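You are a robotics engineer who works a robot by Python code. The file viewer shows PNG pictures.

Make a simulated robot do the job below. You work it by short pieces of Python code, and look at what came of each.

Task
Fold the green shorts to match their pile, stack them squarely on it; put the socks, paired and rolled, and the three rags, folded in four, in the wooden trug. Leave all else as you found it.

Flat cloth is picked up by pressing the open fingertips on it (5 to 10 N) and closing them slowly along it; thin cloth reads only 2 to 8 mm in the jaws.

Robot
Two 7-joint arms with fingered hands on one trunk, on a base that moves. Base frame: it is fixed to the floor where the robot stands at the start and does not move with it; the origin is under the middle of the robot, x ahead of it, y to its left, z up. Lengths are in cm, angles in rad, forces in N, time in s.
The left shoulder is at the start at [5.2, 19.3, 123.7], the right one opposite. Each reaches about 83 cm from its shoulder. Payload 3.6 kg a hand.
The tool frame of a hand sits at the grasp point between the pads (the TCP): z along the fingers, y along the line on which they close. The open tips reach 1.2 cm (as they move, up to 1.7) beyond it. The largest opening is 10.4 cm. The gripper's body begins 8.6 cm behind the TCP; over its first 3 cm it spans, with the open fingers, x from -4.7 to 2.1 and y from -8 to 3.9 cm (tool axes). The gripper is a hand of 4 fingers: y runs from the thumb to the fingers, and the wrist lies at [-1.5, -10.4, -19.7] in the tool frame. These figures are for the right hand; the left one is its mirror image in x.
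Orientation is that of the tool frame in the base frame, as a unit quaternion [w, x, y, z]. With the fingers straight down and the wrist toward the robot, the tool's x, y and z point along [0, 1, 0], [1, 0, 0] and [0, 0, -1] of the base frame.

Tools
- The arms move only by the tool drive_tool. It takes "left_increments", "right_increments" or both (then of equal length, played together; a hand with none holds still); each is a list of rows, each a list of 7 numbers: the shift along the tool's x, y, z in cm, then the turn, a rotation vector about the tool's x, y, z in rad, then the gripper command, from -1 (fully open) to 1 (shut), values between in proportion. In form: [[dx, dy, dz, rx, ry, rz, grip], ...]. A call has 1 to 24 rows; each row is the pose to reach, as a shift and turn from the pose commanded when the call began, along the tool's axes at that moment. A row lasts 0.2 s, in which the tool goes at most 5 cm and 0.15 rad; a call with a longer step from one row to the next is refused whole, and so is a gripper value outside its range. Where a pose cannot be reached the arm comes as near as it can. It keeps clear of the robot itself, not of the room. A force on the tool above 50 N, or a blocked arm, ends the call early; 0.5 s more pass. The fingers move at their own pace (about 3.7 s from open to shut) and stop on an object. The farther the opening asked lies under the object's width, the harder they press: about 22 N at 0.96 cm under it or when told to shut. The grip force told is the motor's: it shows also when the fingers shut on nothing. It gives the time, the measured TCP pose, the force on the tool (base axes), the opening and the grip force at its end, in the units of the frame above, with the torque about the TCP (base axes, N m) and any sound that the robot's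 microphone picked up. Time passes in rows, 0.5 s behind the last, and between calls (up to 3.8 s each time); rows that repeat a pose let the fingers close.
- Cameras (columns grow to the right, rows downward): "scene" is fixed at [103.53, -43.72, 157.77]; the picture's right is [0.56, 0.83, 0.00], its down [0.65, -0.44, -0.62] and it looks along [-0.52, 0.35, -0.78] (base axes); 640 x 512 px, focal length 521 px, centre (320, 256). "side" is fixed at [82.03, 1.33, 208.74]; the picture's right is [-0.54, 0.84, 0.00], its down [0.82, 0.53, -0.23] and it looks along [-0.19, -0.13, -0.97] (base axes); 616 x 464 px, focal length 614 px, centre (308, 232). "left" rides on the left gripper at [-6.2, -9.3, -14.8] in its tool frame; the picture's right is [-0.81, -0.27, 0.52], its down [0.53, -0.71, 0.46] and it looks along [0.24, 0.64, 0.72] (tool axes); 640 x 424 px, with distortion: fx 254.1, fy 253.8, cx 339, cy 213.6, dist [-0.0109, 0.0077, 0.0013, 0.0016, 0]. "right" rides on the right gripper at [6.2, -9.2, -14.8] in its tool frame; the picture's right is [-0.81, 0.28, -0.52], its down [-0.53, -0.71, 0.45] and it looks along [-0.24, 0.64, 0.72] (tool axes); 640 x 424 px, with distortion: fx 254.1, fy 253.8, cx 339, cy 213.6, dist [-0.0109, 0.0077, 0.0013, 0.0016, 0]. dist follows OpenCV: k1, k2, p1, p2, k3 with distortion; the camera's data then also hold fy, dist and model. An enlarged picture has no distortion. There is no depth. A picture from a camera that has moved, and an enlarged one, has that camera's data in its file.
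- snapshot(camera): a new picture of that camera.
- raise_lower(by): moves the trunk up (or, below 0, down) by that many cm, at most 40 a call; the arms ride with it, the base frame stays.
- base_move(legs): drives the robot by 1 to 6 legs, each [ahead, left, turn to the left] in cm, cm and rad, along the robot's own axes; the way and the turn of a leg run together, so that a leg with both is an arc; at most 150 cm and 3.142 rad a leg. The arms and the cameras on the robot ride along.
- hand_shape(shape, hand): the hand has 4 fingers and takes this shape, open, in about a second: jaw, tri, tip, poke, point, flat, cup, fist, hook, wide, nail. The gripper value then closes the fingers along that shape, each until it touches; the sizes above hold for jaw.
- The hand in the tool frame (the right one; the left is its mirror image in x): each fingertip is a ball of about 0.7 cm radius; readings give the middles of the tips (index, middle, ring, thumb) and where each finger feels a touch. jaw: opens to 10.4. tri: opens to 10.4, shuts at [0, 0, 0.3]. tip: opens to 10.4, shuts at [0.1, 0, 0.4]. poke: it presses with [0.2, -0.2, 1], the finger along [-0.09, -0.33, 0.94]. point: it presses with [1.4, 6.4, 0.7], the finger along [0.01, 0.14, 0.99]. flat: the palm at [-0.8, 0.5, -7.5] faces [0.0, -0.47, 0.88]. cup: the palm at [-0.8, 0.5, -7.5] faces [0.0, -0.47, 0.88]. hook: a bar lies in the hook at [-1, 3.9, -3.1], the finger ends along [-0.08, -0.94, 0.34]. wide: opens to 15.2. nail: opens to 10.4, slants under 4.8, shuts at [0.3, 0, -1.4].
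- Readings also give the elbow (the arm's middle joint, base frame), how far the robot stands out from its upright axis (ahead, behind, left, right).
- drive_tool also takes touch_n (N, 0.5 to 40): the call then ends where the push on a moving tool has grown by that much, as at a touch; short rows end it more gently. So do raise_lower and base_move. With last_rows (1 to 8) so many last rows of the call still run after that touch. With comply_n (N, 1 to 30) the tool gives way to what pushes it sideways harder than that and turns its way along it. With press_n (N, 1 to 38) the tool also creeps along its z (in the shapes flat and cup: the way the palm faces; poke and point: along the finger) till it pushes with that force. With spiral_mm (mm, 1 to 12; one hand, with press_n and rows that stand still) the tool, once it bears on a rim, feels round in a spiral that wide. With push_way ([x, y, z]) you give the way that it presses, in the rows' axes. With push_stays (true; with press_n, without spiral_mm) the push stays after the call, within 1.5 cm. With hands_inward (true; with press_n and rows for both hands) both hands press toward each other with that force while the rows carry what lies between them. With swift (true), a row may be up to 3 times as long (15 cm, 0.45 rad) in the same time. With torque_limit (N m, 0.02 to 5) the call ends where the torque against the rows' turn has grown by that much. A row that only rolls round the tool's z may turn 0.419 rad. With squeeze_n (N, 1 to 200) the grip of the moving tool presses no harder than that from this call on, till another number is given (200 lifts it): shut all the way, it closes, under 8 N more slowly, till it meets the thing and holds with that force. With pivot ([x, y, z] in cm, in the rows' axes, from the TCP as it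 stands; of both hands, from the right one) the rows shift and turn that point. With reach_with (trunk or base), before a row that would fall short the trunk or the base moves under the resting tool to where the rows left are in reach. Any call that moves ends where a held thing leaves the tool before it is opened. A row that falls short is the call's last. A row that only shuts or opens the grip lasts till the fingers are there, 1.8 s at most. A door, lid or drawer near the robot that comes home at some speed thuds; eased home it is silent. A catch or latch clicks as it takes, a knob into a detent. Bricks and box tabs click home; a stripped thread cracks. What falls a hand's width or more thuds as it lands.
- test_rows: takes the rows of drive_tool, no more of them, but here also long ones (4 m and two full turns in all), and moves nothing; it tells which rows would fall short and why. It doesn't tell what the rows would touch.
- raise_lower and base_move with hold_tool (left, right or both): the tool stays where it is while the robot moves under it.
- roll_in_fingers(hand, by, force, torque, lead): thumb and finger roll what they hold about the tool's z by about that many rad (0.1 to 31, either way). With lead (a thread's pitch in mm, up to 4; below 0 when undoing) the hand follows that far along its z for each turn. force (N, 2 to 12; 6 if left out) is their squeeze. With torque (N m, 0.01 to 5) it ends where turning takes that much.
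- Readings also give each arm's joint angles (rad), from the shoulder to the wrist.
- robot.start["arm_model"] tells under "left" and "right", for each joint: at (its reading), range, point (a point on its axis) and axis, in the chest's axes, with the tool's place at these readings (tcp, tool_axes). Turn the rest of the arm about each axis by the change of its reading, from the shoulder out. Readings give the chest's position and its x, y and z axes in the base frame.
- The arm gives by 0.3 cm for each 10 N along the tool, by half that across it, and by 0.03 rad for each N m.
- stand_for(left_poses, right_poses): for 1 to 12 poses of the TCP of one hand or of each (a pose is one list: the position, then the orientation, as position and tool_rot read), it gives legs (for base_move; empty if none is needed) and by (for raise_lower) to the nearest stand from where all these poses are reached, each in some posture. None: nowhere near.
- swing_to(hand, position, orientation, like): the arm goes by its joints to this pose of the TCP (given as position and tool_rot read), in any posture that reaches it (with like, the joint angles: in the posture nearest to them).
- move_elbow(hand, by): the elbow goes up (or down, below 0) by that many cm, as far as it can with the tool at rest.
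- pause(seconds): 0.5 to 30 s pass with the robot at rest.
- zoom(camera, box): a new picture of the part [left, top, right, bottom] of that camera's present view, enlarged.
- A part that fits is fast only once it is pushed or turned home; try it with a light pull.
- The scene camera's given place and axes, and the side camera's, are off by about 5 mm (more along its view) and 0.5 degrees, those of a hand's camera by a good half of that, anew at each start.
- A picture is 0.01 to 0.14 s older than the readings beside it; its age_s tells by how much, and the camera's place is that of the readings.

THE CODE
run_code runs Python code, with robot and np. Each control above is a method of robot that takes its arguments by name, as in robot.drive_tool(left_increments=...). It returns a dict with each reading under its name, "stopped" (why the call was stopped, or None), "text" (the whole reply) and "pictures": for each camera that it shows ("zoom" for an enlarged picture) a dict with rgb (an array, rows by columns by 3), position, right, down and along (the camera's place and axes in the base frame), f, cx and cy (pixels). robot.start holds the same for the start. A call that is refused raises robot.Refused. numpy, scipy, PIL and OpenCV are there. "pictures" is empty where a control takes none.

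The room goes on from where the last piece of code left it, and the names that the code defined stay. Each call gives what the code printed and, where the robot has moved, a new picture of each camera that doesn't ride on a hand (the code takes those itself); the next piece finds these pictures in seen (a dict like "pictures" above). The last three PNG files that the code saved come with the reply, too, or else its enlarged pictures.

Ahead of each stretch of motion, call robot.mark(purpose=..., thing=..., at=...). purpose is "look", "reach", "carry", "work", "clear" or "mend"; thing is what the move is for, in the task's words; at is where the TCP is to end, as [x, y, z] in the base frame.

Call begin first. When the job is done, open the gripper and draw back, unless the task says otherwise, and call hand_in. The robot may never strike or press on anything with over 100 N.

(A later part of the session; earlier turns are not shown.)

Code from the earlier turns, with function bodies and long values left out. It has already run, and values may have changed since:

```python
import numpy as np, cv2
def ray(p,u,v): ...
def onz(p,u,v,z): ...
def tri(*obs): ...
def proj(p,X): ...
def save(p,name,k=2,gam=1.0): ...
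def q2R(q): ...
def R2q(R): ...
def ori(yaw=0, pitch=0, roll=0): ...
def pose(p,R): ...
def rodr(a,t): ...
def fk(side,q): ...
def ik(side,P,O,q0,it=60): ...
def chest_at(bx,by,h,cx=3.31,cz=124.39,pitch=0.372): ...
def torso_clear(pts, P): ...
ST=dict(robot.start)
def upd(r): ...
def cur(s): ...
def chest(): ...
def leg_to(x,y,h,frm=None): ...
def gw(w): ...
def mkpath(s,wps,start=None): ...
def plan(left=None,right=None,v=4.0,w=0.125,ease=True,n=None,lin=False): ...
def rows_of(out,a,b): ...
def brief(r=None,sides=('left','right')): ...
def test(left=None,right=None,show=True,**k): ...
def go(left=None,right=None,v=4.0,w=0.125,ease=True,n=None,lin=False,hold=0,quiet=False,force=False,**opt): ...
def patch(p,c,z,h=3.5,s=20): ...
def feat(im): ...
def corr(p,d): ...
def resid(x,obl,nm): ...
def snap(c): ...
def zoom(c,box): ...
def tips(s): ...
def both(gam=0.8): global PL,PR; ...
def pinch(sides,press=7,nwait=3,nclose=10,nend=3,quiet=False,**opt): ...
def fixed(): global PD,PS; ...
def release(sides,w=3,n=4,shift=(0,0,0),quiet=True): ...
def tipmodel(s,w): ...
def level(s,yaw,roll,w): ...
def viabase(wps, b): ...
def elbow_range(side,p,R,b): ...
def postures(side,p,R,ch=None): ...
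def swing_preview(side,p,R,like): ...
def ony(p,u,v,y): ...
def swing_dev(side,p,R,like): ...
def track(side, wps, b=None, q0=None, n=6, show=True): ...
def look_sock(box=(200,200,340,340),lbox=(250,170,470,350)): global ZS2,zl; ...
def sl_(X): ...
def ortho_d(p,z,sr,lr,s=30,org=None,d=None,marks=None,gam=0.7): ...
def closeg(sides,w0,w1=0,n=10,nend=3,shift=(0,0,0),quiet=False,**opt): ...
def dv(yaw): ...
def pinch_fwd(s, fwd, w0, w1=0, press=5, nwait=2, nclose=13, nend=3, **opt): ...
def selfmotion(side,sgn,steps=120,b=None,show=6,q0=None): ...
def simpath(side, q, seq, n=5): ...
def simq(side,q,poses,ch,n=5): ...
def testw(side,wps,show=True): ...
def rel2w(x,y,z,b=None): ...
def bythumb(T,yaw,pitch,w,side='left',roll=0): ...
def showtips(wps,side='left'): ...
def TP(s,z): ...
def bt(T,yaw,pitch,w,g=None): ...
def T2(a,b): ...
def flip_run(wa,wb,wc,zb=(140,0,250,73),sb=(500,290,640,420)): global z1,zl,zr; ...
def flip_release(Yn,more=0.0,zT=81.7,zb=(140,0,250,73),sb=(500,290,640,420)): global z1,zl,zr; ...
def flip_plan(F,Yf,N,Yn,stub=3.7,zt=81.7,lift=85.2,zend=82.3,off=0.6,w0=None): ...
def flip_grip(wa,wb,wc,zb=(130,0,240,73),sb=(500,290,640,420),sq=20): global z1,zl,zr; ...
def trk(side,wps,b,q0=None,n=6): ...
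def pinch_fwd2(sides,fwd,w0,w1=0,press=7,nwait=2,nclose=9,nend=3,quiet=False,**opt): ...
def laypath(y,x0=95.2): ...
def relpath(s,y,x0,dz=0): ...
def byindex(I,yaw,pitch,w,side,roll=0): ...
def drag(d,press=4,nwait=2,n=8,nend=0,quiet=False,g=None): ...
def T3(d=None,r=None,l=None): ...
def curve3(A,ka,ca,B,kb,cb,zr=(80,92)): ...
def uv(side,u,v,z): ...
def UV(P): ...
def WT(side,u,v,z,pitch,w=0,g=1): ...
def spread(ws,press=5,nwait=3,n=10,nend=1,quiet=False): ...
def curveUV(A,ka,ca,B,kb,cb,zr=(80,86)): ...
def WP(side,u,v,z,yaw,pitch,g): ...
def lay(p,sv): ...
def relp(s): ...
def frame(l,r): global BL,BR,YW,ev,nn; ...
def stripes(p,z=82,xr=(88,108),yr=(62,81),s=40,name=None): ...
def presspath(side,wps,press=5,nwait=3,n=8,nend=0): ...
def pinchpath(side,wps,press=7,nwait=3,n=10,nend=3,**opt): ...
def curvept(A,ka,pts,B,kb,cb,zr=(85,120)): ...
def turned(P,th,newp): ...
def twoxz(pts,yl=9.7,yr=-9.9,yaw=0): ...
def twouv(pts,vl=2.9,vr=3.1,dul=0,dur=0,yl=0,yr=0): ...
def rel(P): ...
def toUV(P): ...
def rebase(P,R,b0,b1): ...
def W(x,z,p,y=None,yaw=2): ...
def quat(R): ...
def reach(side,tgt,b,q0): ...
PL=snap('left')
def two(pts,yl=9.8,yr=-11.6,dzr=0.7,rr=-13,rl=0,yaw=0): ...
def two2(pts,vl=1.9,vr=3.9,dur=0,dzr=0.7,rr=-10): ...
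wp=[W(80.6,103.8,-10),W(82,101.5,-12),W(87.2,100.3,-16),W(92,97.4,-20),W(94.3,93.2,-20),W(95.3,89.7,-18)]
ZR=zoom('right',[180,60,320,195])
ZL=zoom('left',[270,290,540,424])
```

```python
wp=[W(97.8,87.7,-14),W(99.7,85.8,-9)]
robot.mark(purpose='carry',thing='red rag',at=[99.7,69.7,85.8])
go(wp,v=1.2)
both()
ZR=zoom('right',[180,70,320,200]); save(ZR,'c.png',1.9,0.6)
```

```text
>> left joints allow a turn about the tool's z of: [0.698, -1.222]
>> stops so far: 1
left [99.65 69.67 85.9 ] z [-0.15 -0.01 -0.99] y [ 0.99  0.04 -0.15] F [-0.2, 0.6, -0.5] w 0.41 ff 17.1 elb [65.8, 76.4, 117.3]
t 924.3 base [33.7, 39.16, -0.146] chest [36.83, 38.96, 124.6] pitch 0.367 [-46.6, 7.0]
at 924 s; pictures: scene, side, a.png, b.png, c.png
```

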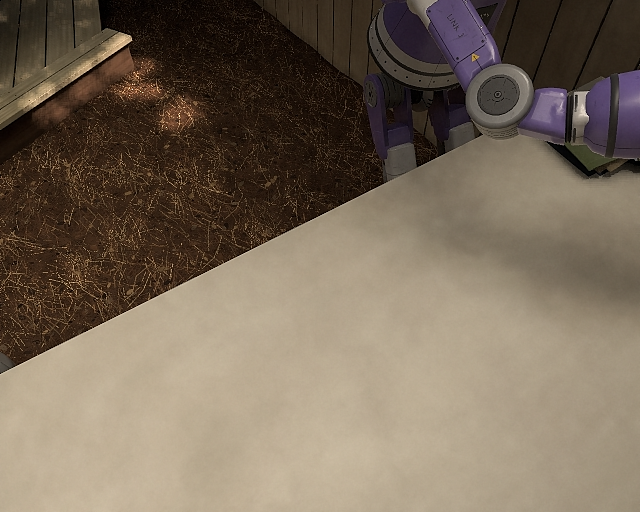

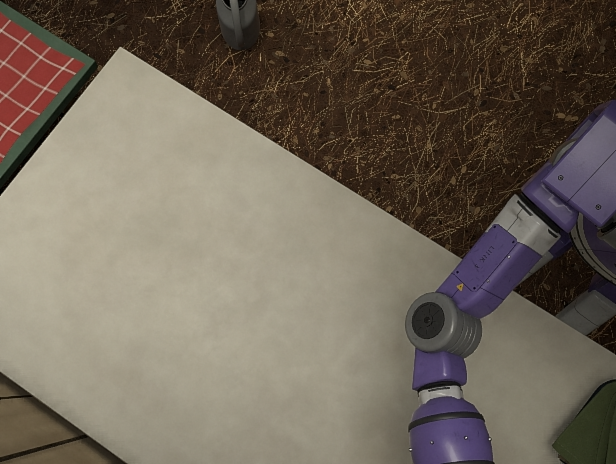

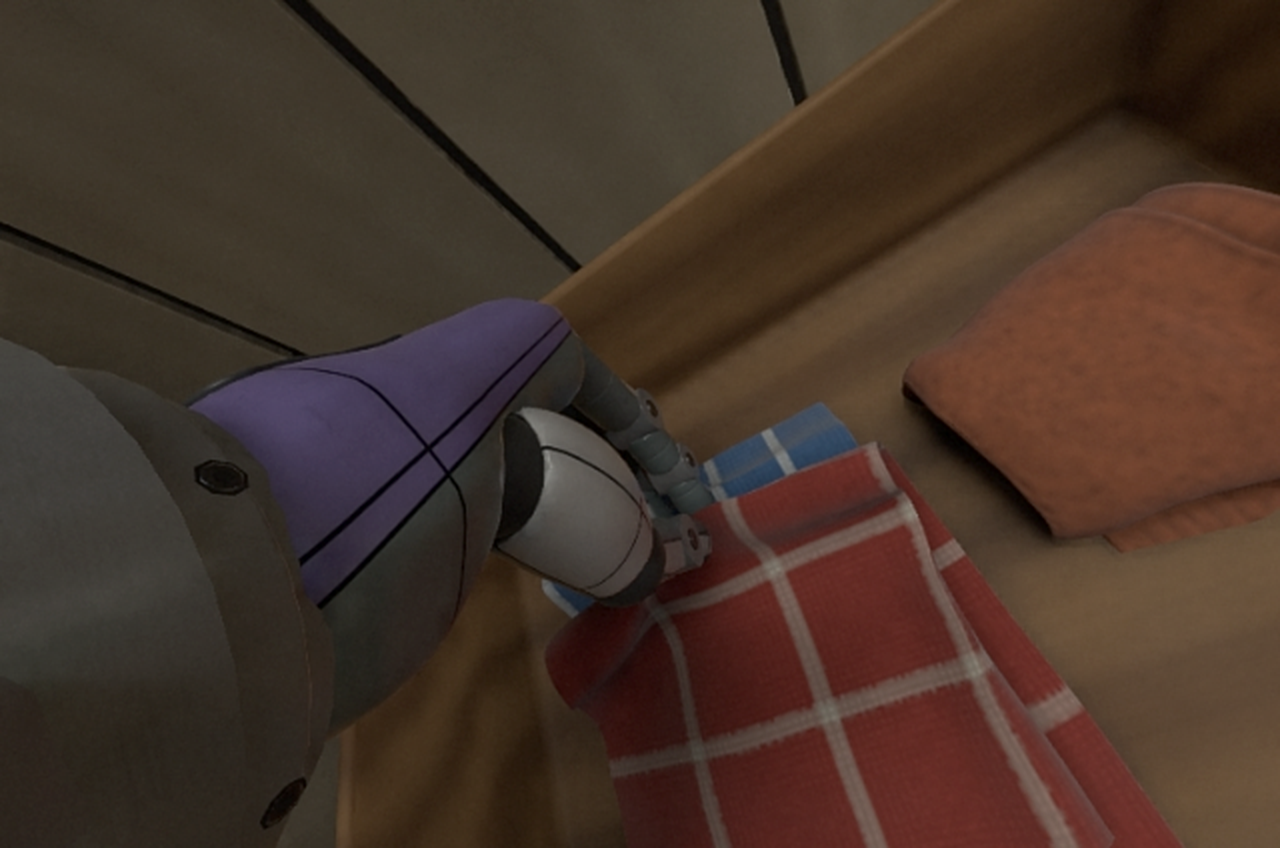

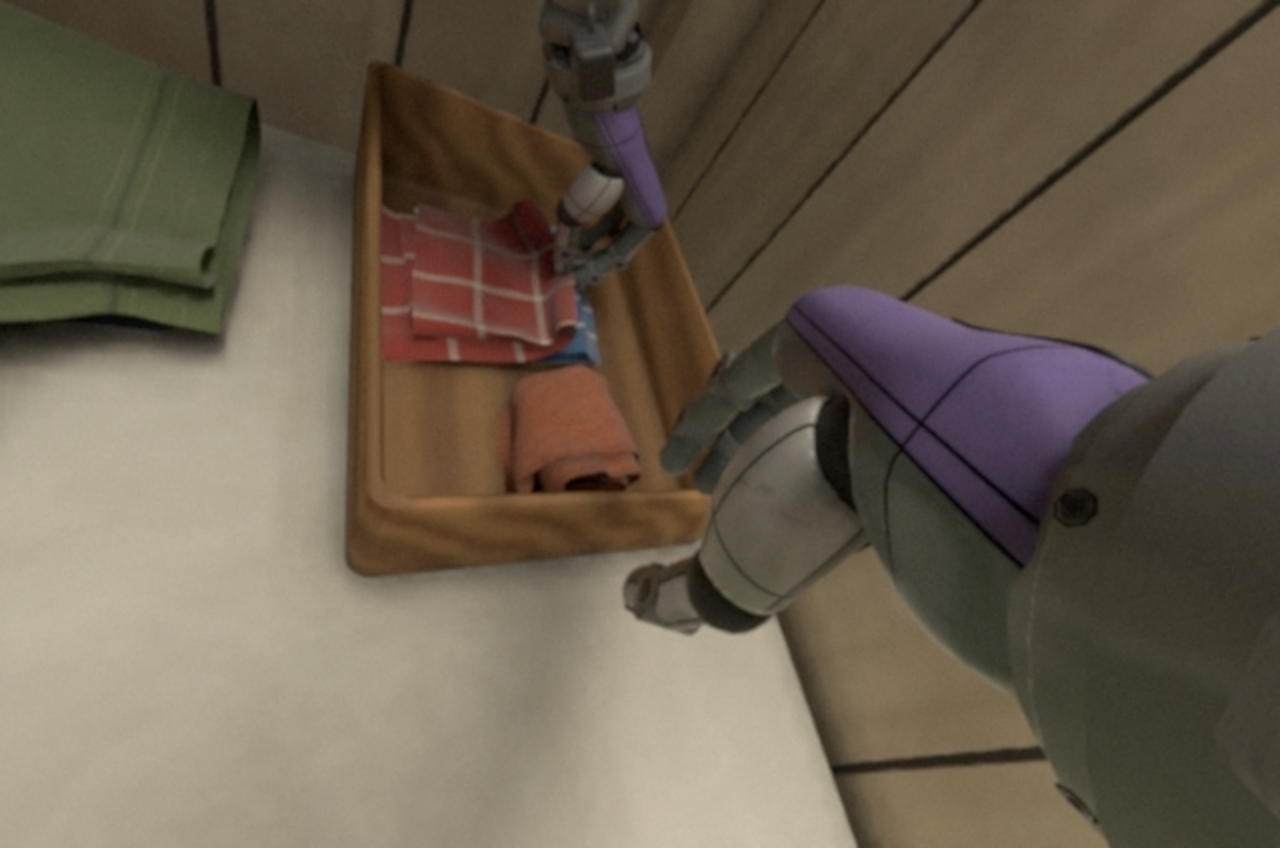

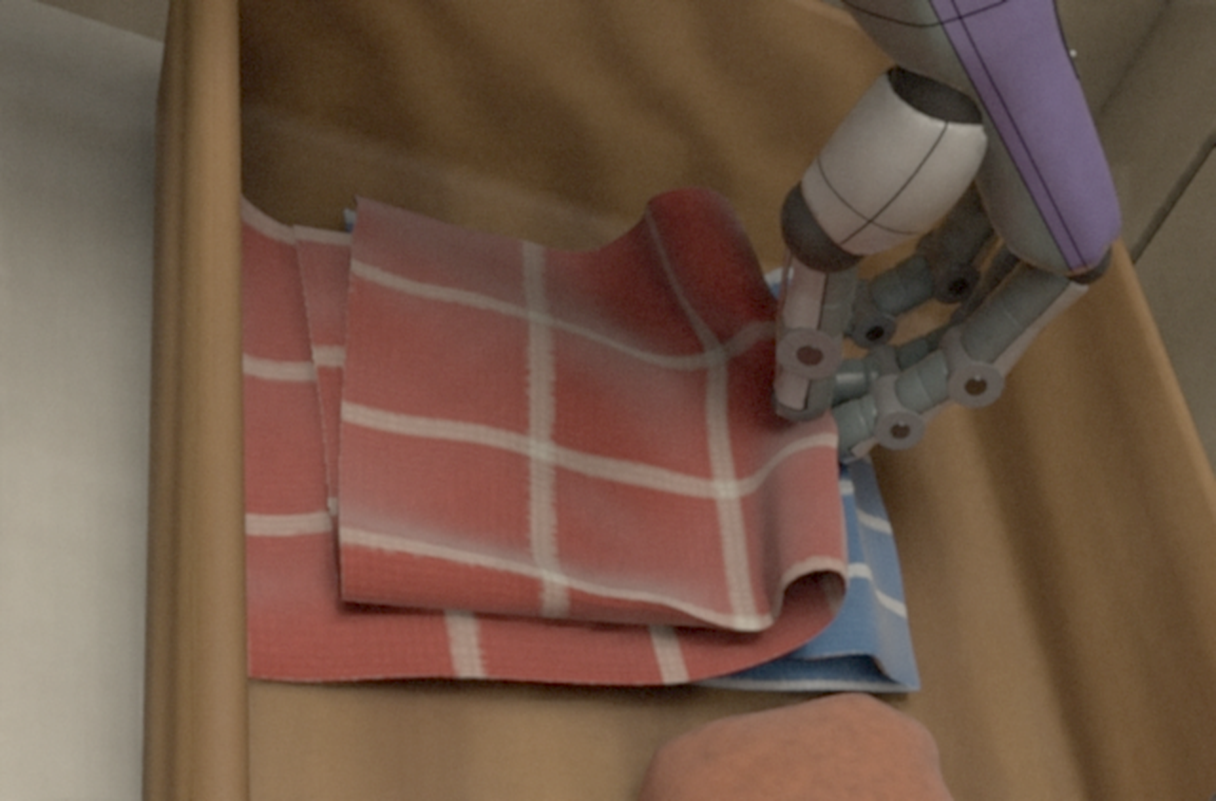

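```python
robot.mark(purpose='clear',thing='red rag',at=[95.5,70,91])
release(['left'],w=2.8,n=4,shift=(0.4,0,0.2))
go([(np.array([99.6,69.8,89.2]),ori(2,-11),gw(2.8)),(np.array([95.5,70,91]),ori(2,-18),gw(2.0))],v=2.2)
both()
ZR=zoom('right',[180,70,320,200]); save(ZR,'c.png',1.9,0.6)
ZL=zoom('left',[280,200,560,424]); save(ZL,'b.png',2,0.55)
```

```text
>> left joints allow a turn about the tool's z of: [0.873, -1.396]
>> stops so far: 1
left [95.48 69.98 91.1 ] z [-0.31 -0.01 -0.95] y [ 0.95  0.03 -0.31] F [0.4, 0.5, -0.5] w 2.12 ff 0.0 elb [64.6, 78.6, 120.4]
t 926.6 base [33.7, 39.16, -0.146] chest [36.85, 38.96, 124.57] pitch 0.368 [-46.6, 7.0]
at 927 s; pictures: scene, side, a.png, c.png, b.png
```

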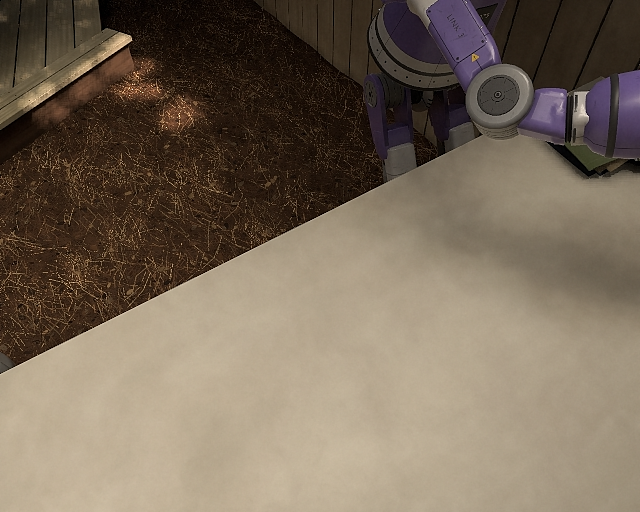

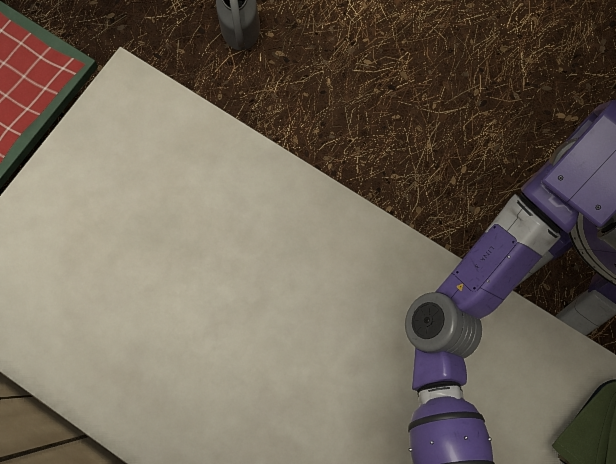

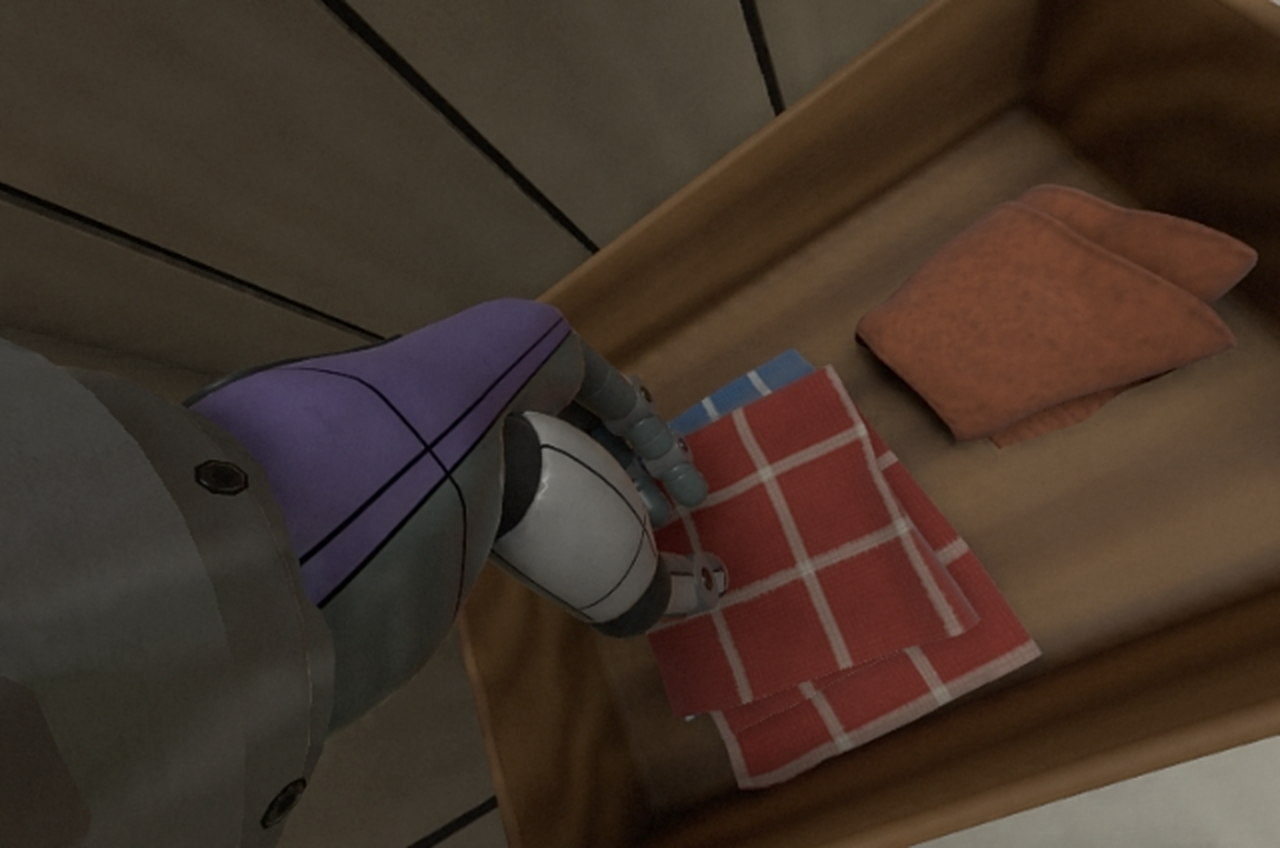

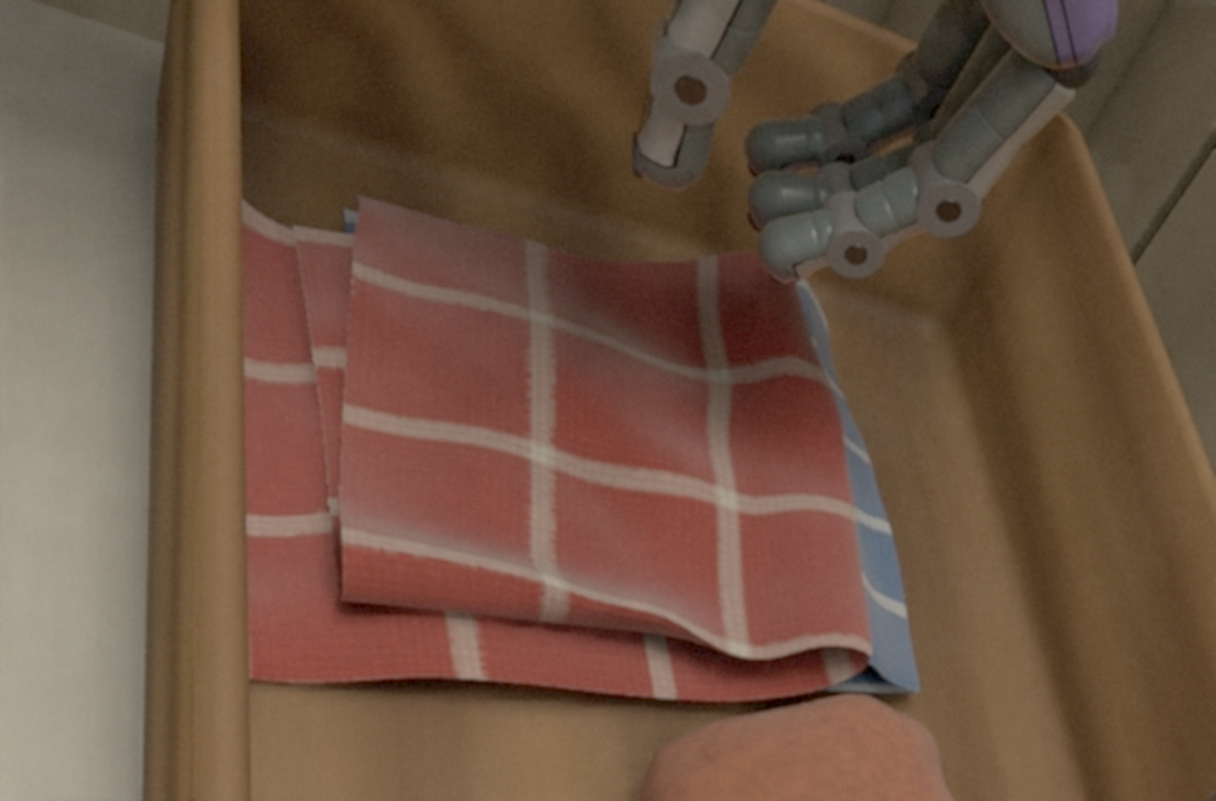

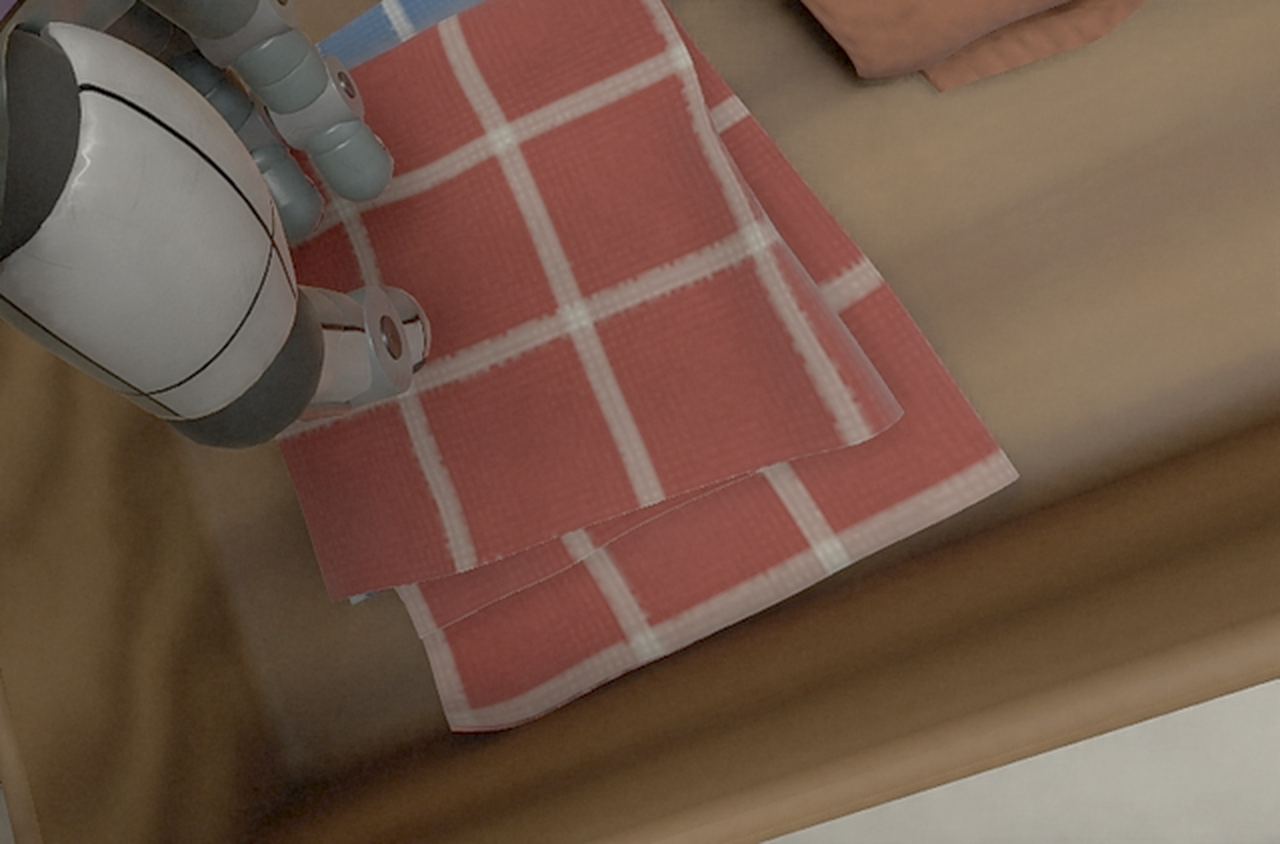

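```python
for nm,a,b in [('L1 left corner',(335,601),(359,197)),('L2 corner',(420,638),(294,226)),('L1 right',(903,412),(342,600)),('L1 foldstripe end',(855,442),(340,537)),('L1 s end',(652,502),(343,414)),('L1 s2 end',(466,569),(352,268)),('L2 s end',(588,555),(314,356)),('low stripe edge',(874,272),(470,680)),('cross a',(576,315),(541,454)),('cross b',(405,384),(539,318)),('cross F',(757,238),(551,582)),('cross c',(502,139),(726,500)),('cross d',(345,208),(718,376)),('cross F2',(680,56),(738,653)),('blue corner',(352,603),(344,209))]:
    r=tri((ZL,a[0]/2,a[1]/2),(ZR,b[0]/1.9,b[1]/1.9)); print(nm,r)
print('fold R',tri((PL,830/2,367/2),(ZR,868/1.9,648/1.9)))
for z in (81,81.5,82,82.5): print(z,onz(ZL,1018/2,476/2,z).round(1),onz(ZL,451/2,730/2,z).round(1),onz(ZL,648/2,658/2,z).round(1))
print(tips('left'))
```

```text
L1 left corner (array([89.31, 77.73, 81.99]), [0.05, 0.05])
L2 corner (array([87.7 , 75.88, 81.89]), [0.02, 0.02])
L1 right (array([88.21, 62.75, 82.43]), [0.03, 0.03])
L1 foldstripe end (array([88.12, 63.96, 83.16]), [0.0, 0.0])
L1 s end (array([88.5 , 68.71, 82.41]), [0.0, 0.0])
L1 s2 end (array([88.83, 73.56, 82.9 ]), [0.0, 0.0])
L2 s end (array([87.97, 70.77, 82.19]), [0.0, 0.0])
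low stripe edge (array([91.03, 61.55, 81.63]), [0.06, 0.06])
cross a (array([93.  , 68.12, 83.04]), [0.0, 0.0])
cross b (array([93.31, 72.87, 83.44]), [0.01, 0.01])
cross F (array([92.71, 63.45, 83.39]), [0.03, 0.03])
cross c (array([97.78, 67.63, 83.28]), [0.03, 0.03])
cross d (array([98.21, 72.37, 83.48]), [0.04, 0.04])
cross F2 (array([97.53, 62.66, 82.74]), [0.03, 0.03])
blue corner (array([89.02, 77.49, 81.62]), [0.0, 0.0])
fold R (array([100.61,  62.36,  84.07]), [0.04, 0.04])
81 [86.  61.4 81. ] [85.4 76.5 81. ] [85.3 70.9 81. ]
81.5 [86.1 61.4 81.5] [85.5 76.2 81.5] [85.4 70.7 81.5]
82 [86.2 61.5 82. ] [85.6 76.  82. ] [85.5 70.6 82. ]
82.5 [86.3 61.5 82.5] [85.7 75.8 82.5] [85.6 70.5 82.5]
[[96.85 69.42 90.23]
 [96.95 71.17 90.28]
 [97.13 72.82 90.53]
 [93.92 69.94 91.36]]
at 927 s; pictures: none, as the robot has not moved
```

```python
def bymid(M,yaw,pitch,w):
    R=ori(yaw,pitch); return (np.array(M,float)-R.apply(tipmodel('left',w)[1]),R,gw(w))
ZR0=ZR
wp=[bymid((94.4,72.4,87),2,-14,1.3),bymid((94,72.5,84.6),2,-12,1.3),bymid((93.7,72.4,83.85),2,-12,1.3),bymid((92.6,72.05,83.78),2,-12,1.3)]
robot.mark(purpose='work',thing='red rag',at=wp[-1][0].round(1).tolist())
go(wp[:2],v=2.0,quiet=True); go(wp[2:],v=0.4,lin=True)
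print(tips('left'),ST.get('left_touch'))
ZR=zoom('right',[180,70,320,200]); save(ZR,'c.png',1.9,0.6)
PL=snap('left'); save(PL,'a.png',2,0.6)
d=np.dstack([ZR['rgb'][...,0],ZR0['rgb'][...,0],ZR0['rgb'][...,0]]); 
save(np.dstack([ZR['rgb'][...,1],ZR0['rgb'][...,1],ZR0['rgb'][...,1]]),'b.png',1.9,0.6)
```

```text
>> left joints allow a turn about the tool's z of: [1.222, -1.92]
>> stops so far: 1
left [91.32 70.91 84.47] z [-0.21 -0.01 -0.98] y [ 0.98  0.04 -0.21] F [0.6, 0.6, -0.6] w 1.13 ff 0.0 elb [60.9, 81.8, 118.4]
t 929.4 base [33.7, 39.16, -0.146] chest [36.85, 38.95, 124.57] pitch 0.368 [-46.6, 7.0]
[[92.62 70.33 83.75]
 [92.59 72.05 83.84]
 [92.7  73.76 84.14]
 [89.93 70.88 84.48]] [[-0.76, 1.11, 1.07], None, None, None]
at 929 s; pictures: scene, side, c.png, a.png, b.png
```

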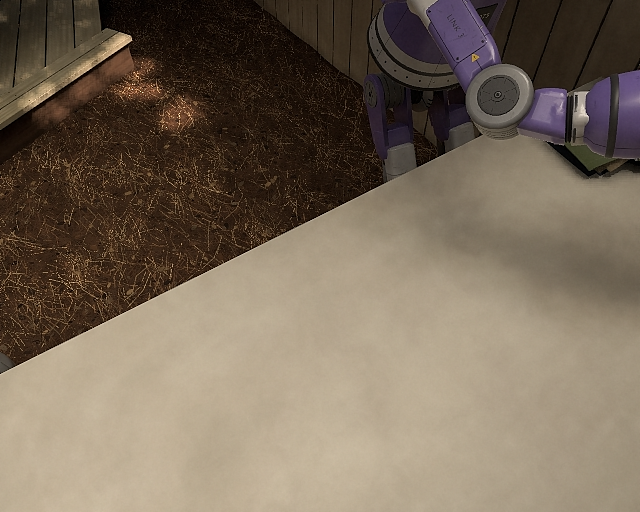

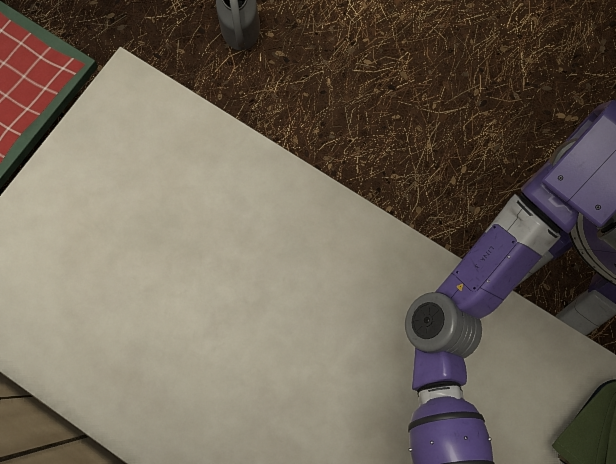

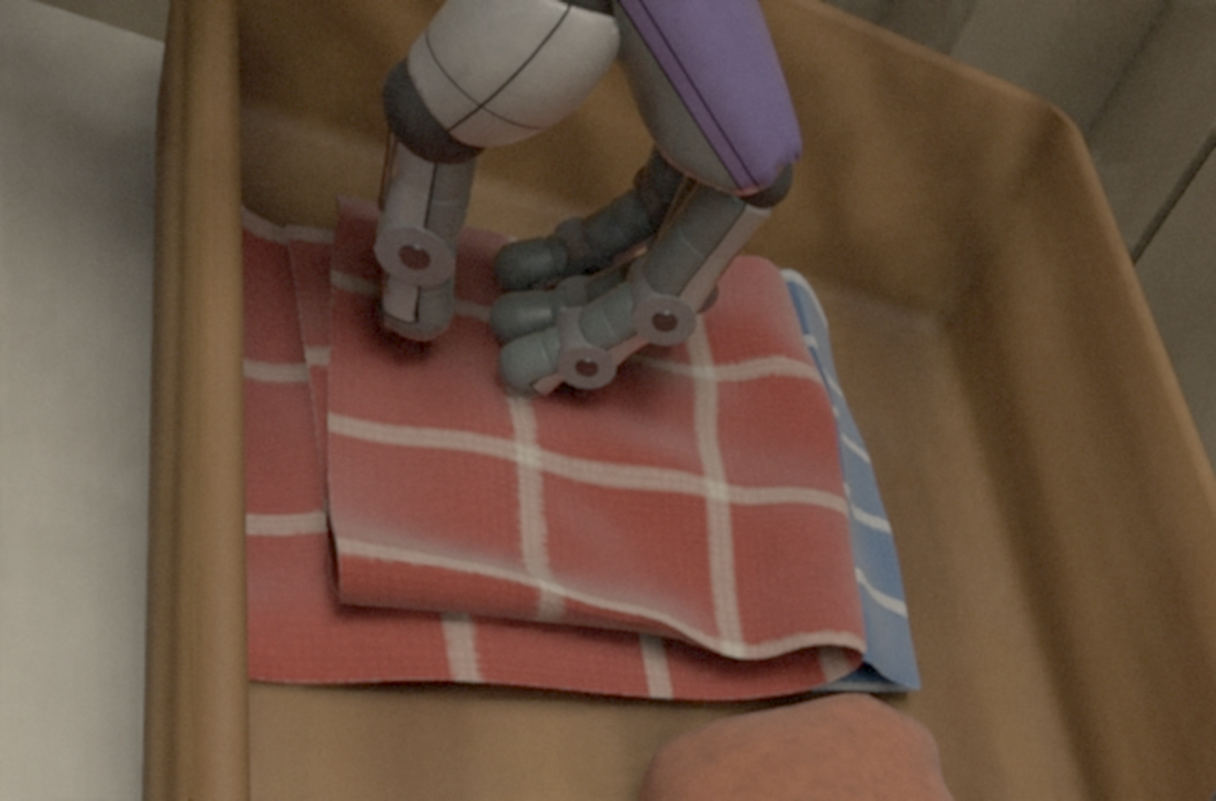

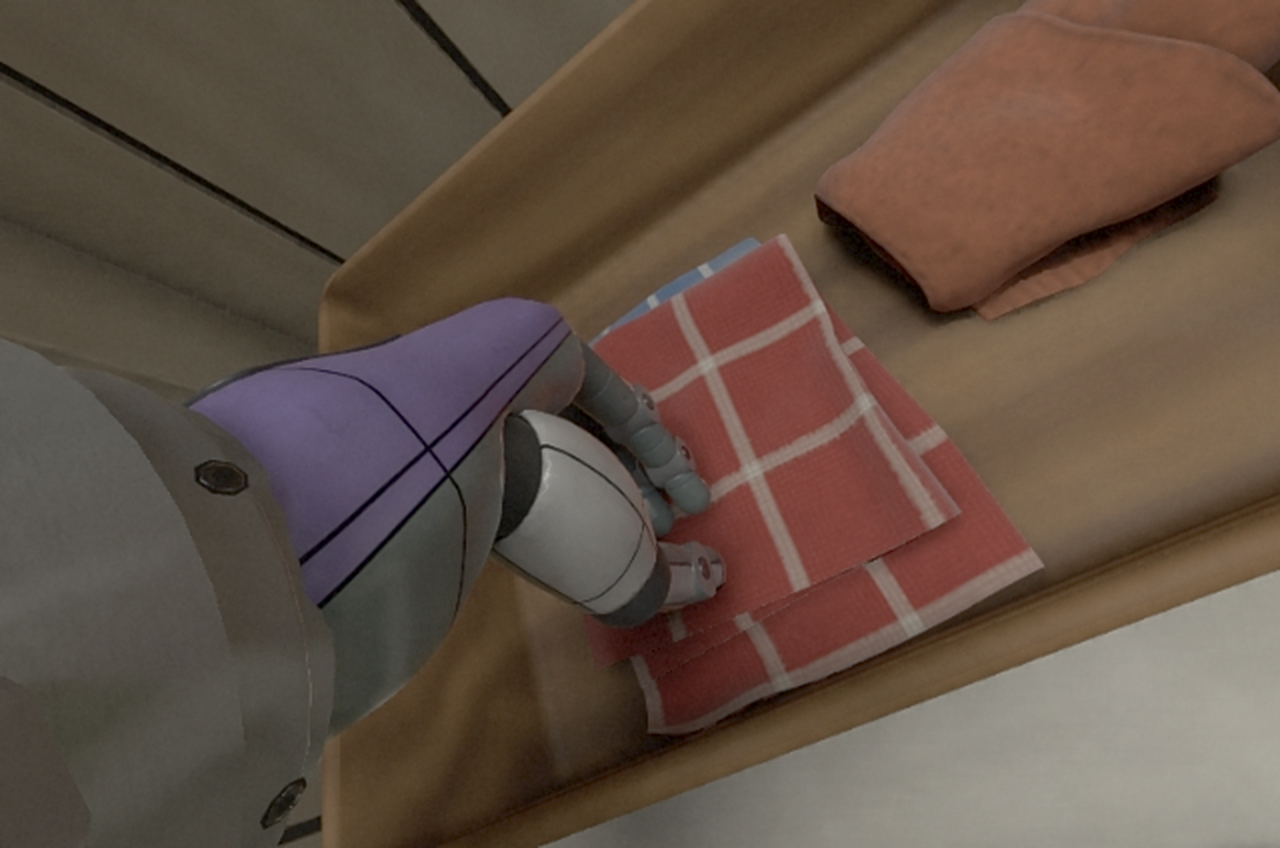

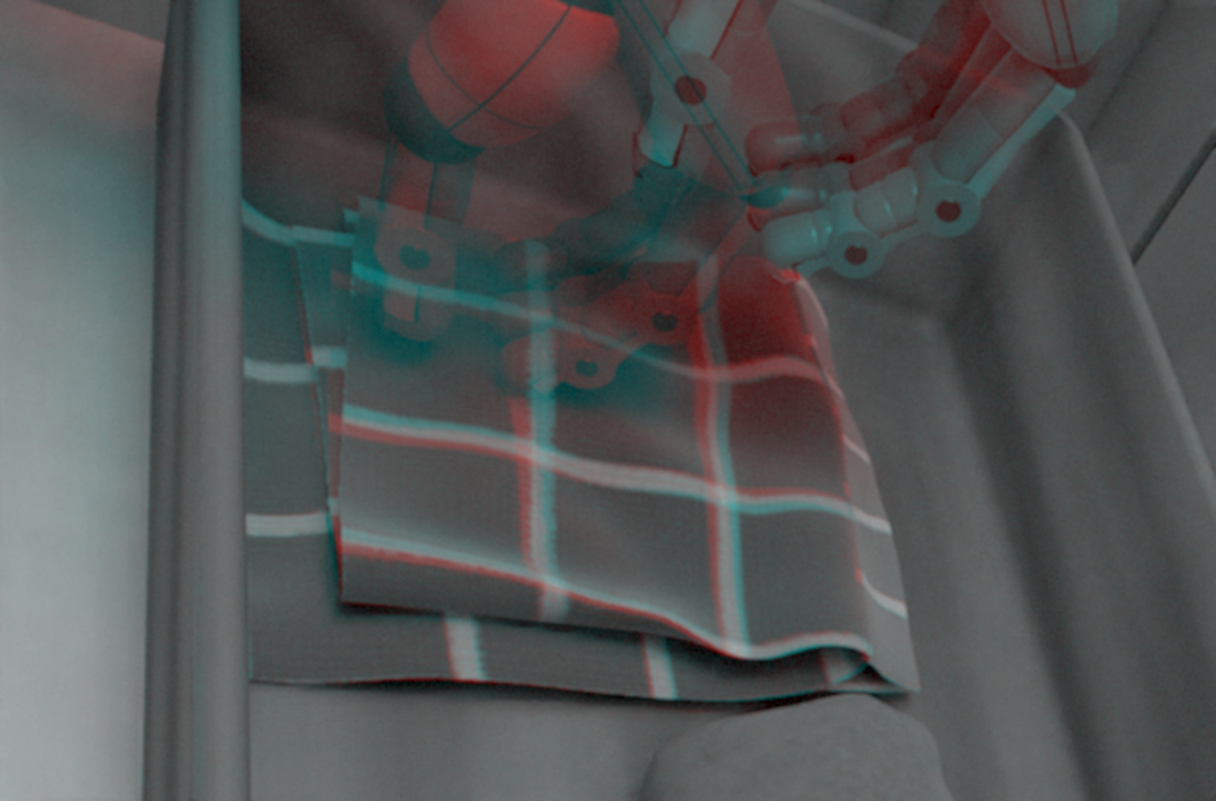

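```python
wp=[bymid((91.7,71.8,83.6),2,-13,1.3),bymid((90.7,71.5,83.42),2,-14,1.3)]
robot.mark(purpose='work',thing='red rag',at=wp[-1][0].round(1).tolist())
go(wp,v=0.35,lin=True)
print(tips('left'),ST.get('left_touch'))
ZR=zoom('right',[180,70,320,200]); save(ZR,'c.png',1.9,0.6)
PL=snap('left'); save(PL,'a.png',2,0.6)
save(np.dstack([ZR['rgb'][...,1],ZR0['rgb'][...,1],ZR0['rgb'][...,1]]),'b.png',1.9,0.6)
```

```text
>> left joints allow a turn about the tool's z of: [1.222, -1.92]
>> stops so far: 1
left [89.51 70.31 84.16] z [-0.24 -0.01 -0.97] y [ 0.97  0.03 -0.24] F [0.4, 0.4, -0.6] w 1.13 ff 0.0 elb [60.3, 82.2, 118.5]
t 931.3 base [33.7, 39.16, -0.146] chest [36.85, 38.95, 124.57] pitch 0.368 [-46.6, 7.0]
[[90.78 69.72 83.4 ]
 [90.77 71.44 83.49]
 [90.91 73.15 83.79]
 [88.12 70.3  84.21]] [[-0.76, 1.11, 1.07], None, None, None]
at 931 s; pictures: scene, side, c.png, a.png, b.png
```

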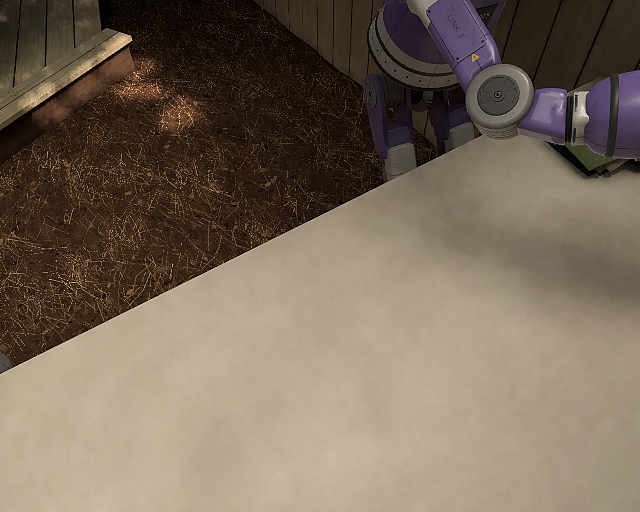

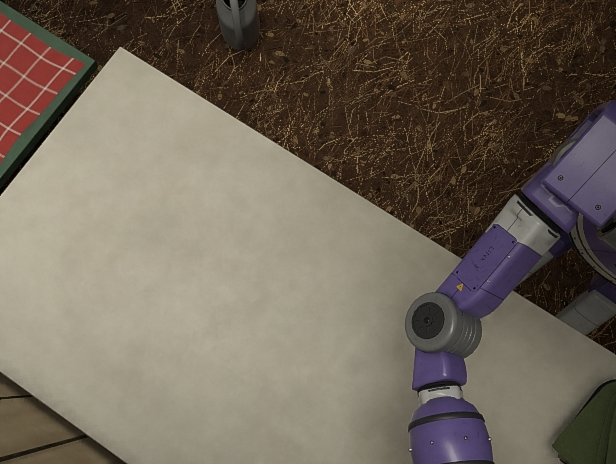

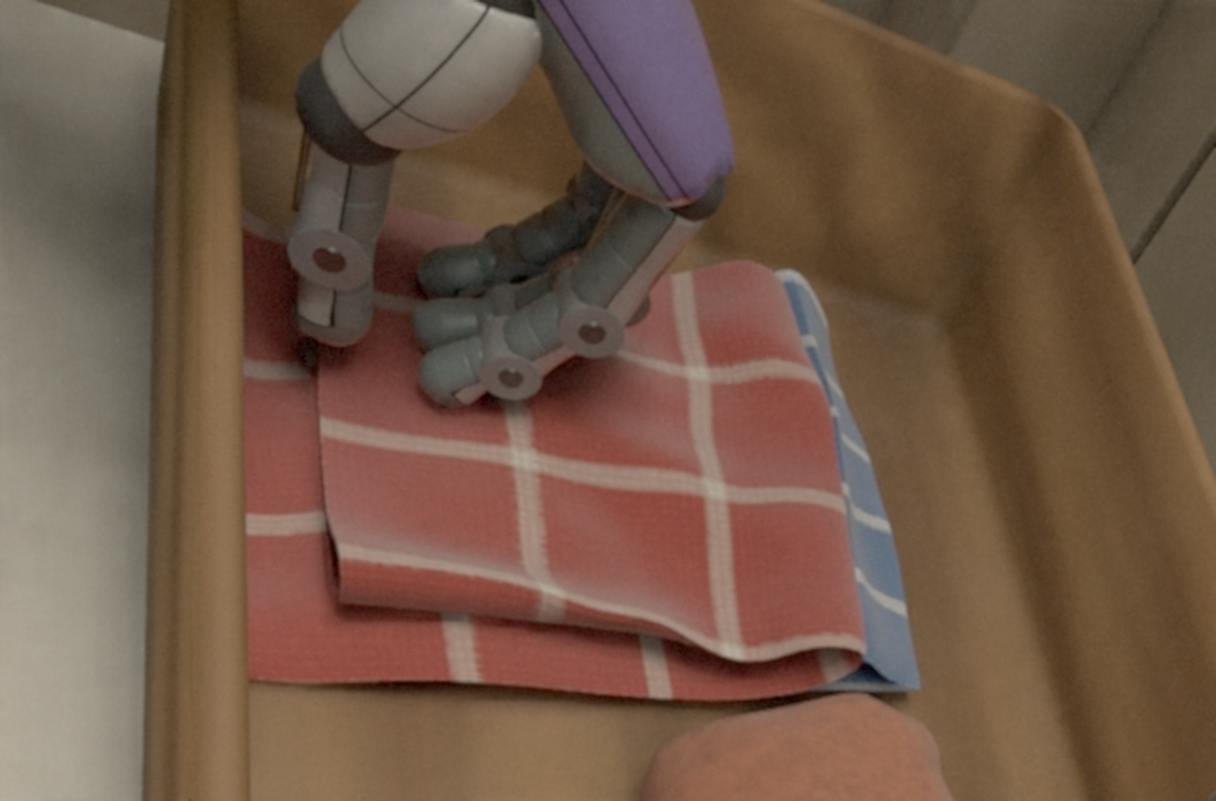

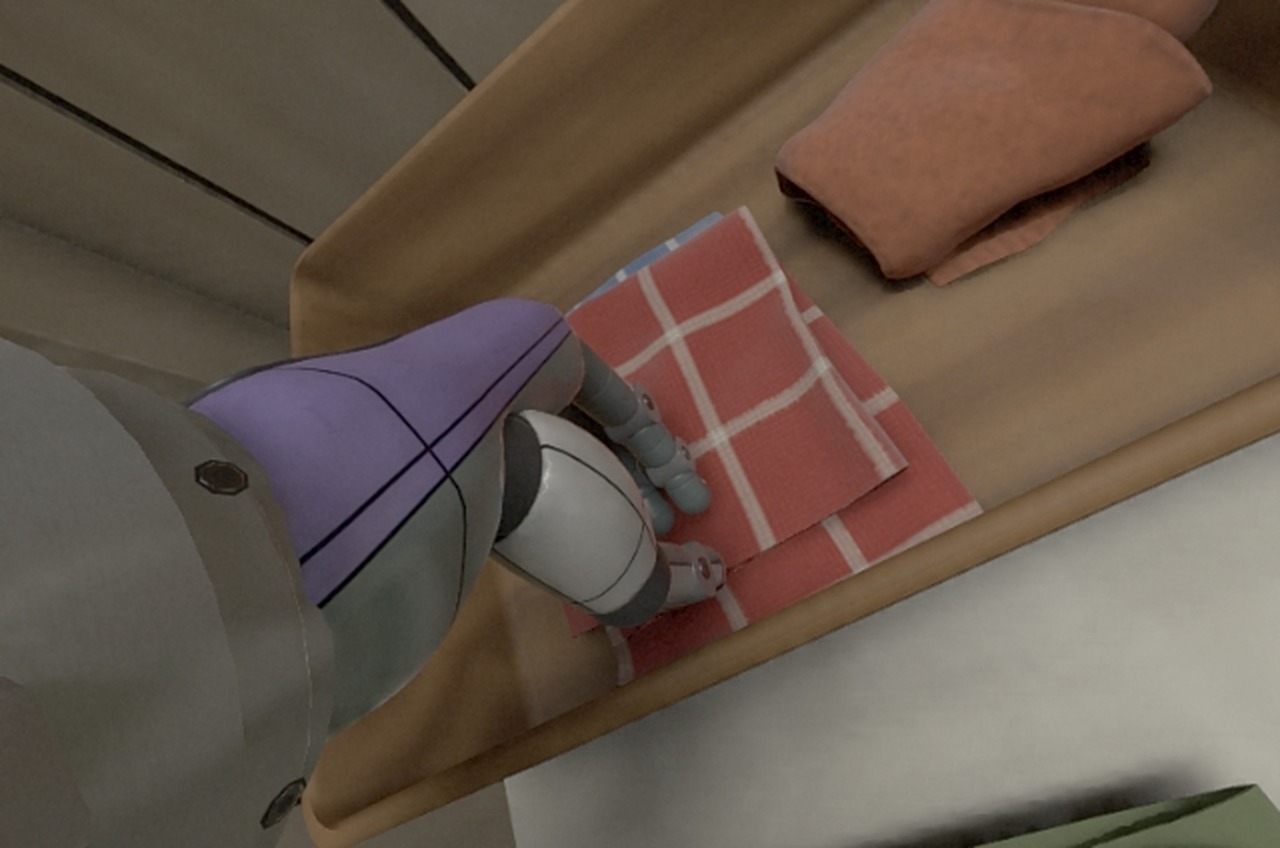

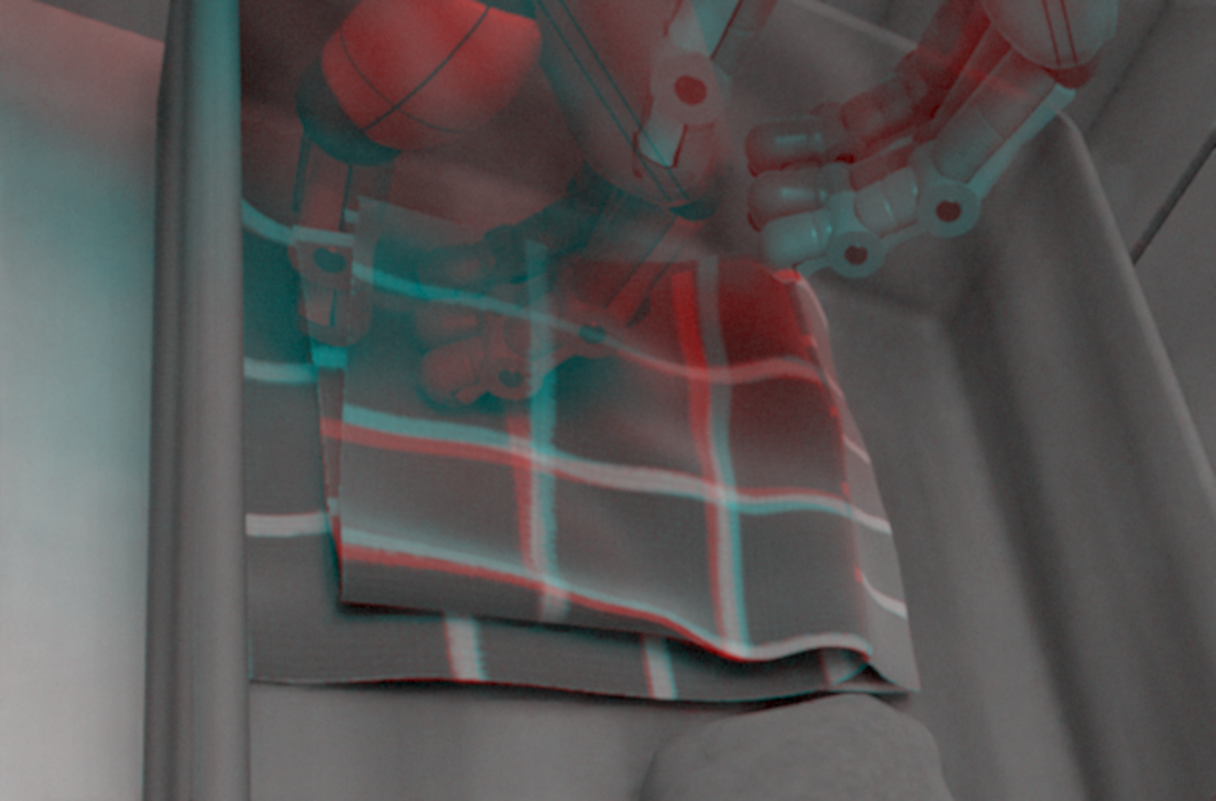

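```python
ZR1=ZR
wp=[bymid((91.3,71.4,85.2),2,-13,1.3),bymid((95,70.8,85.8),2,-11,1.3),bymid((96.8,70.4,84.6),2,-10,1.3)]
wq=[bymid((96.5,70.3,83.5),2,-10,1.3),bymid((94.3,69.8,83.35),2,-11,1.3)]
robot.mark(purpose='work',thing='red rag',at=wq[-1][0].round(1).tolist())
go(wp,v=1.8,quiet=True); go(wq,v=0.45,lin=True)
print(tips('left'),ST.get('left_touch'))
ZR=zoom('right',[180,70,320,200]); save(ZR,'c.png',1.9,0.6)
PL=snap('left'); save(PL,'a.png',2,0.6)
save(np.dstack([ZR['rgb'][...,1],ZR1['rgb'][...,1],ZR1['rgb'][...,1]]),'b.png',1.9,0.6)
```

```text
>> left joints allow a turn about the tool's z of: [1.047, -1.745]
>> stops so far: 1
left [93.11 68.62 83.98] z [-0.19 -0.01 -0.98] y [ 0.98  0.03 -0.19] F [0.1, 0.5, -0.1] w 1.21 ff 0.1 elb [62.5, 80.1, 117.7]
t 935.2 base [33.7, 39.16, -0.146] chest [36.83, 38.95, 124.64] pitch 0.367 [-46.6, 7.0]
[[94.42 68.03 83.28]
 [94.24 69.72 83.43]
 [94.52 71.45 83.67]
 [91.72 68.61 83.97]] [[-0.76, 1.11, 1.07], None, None, None]
at 936 s; pictures: scene, side, c.png, a.png, b.png
```

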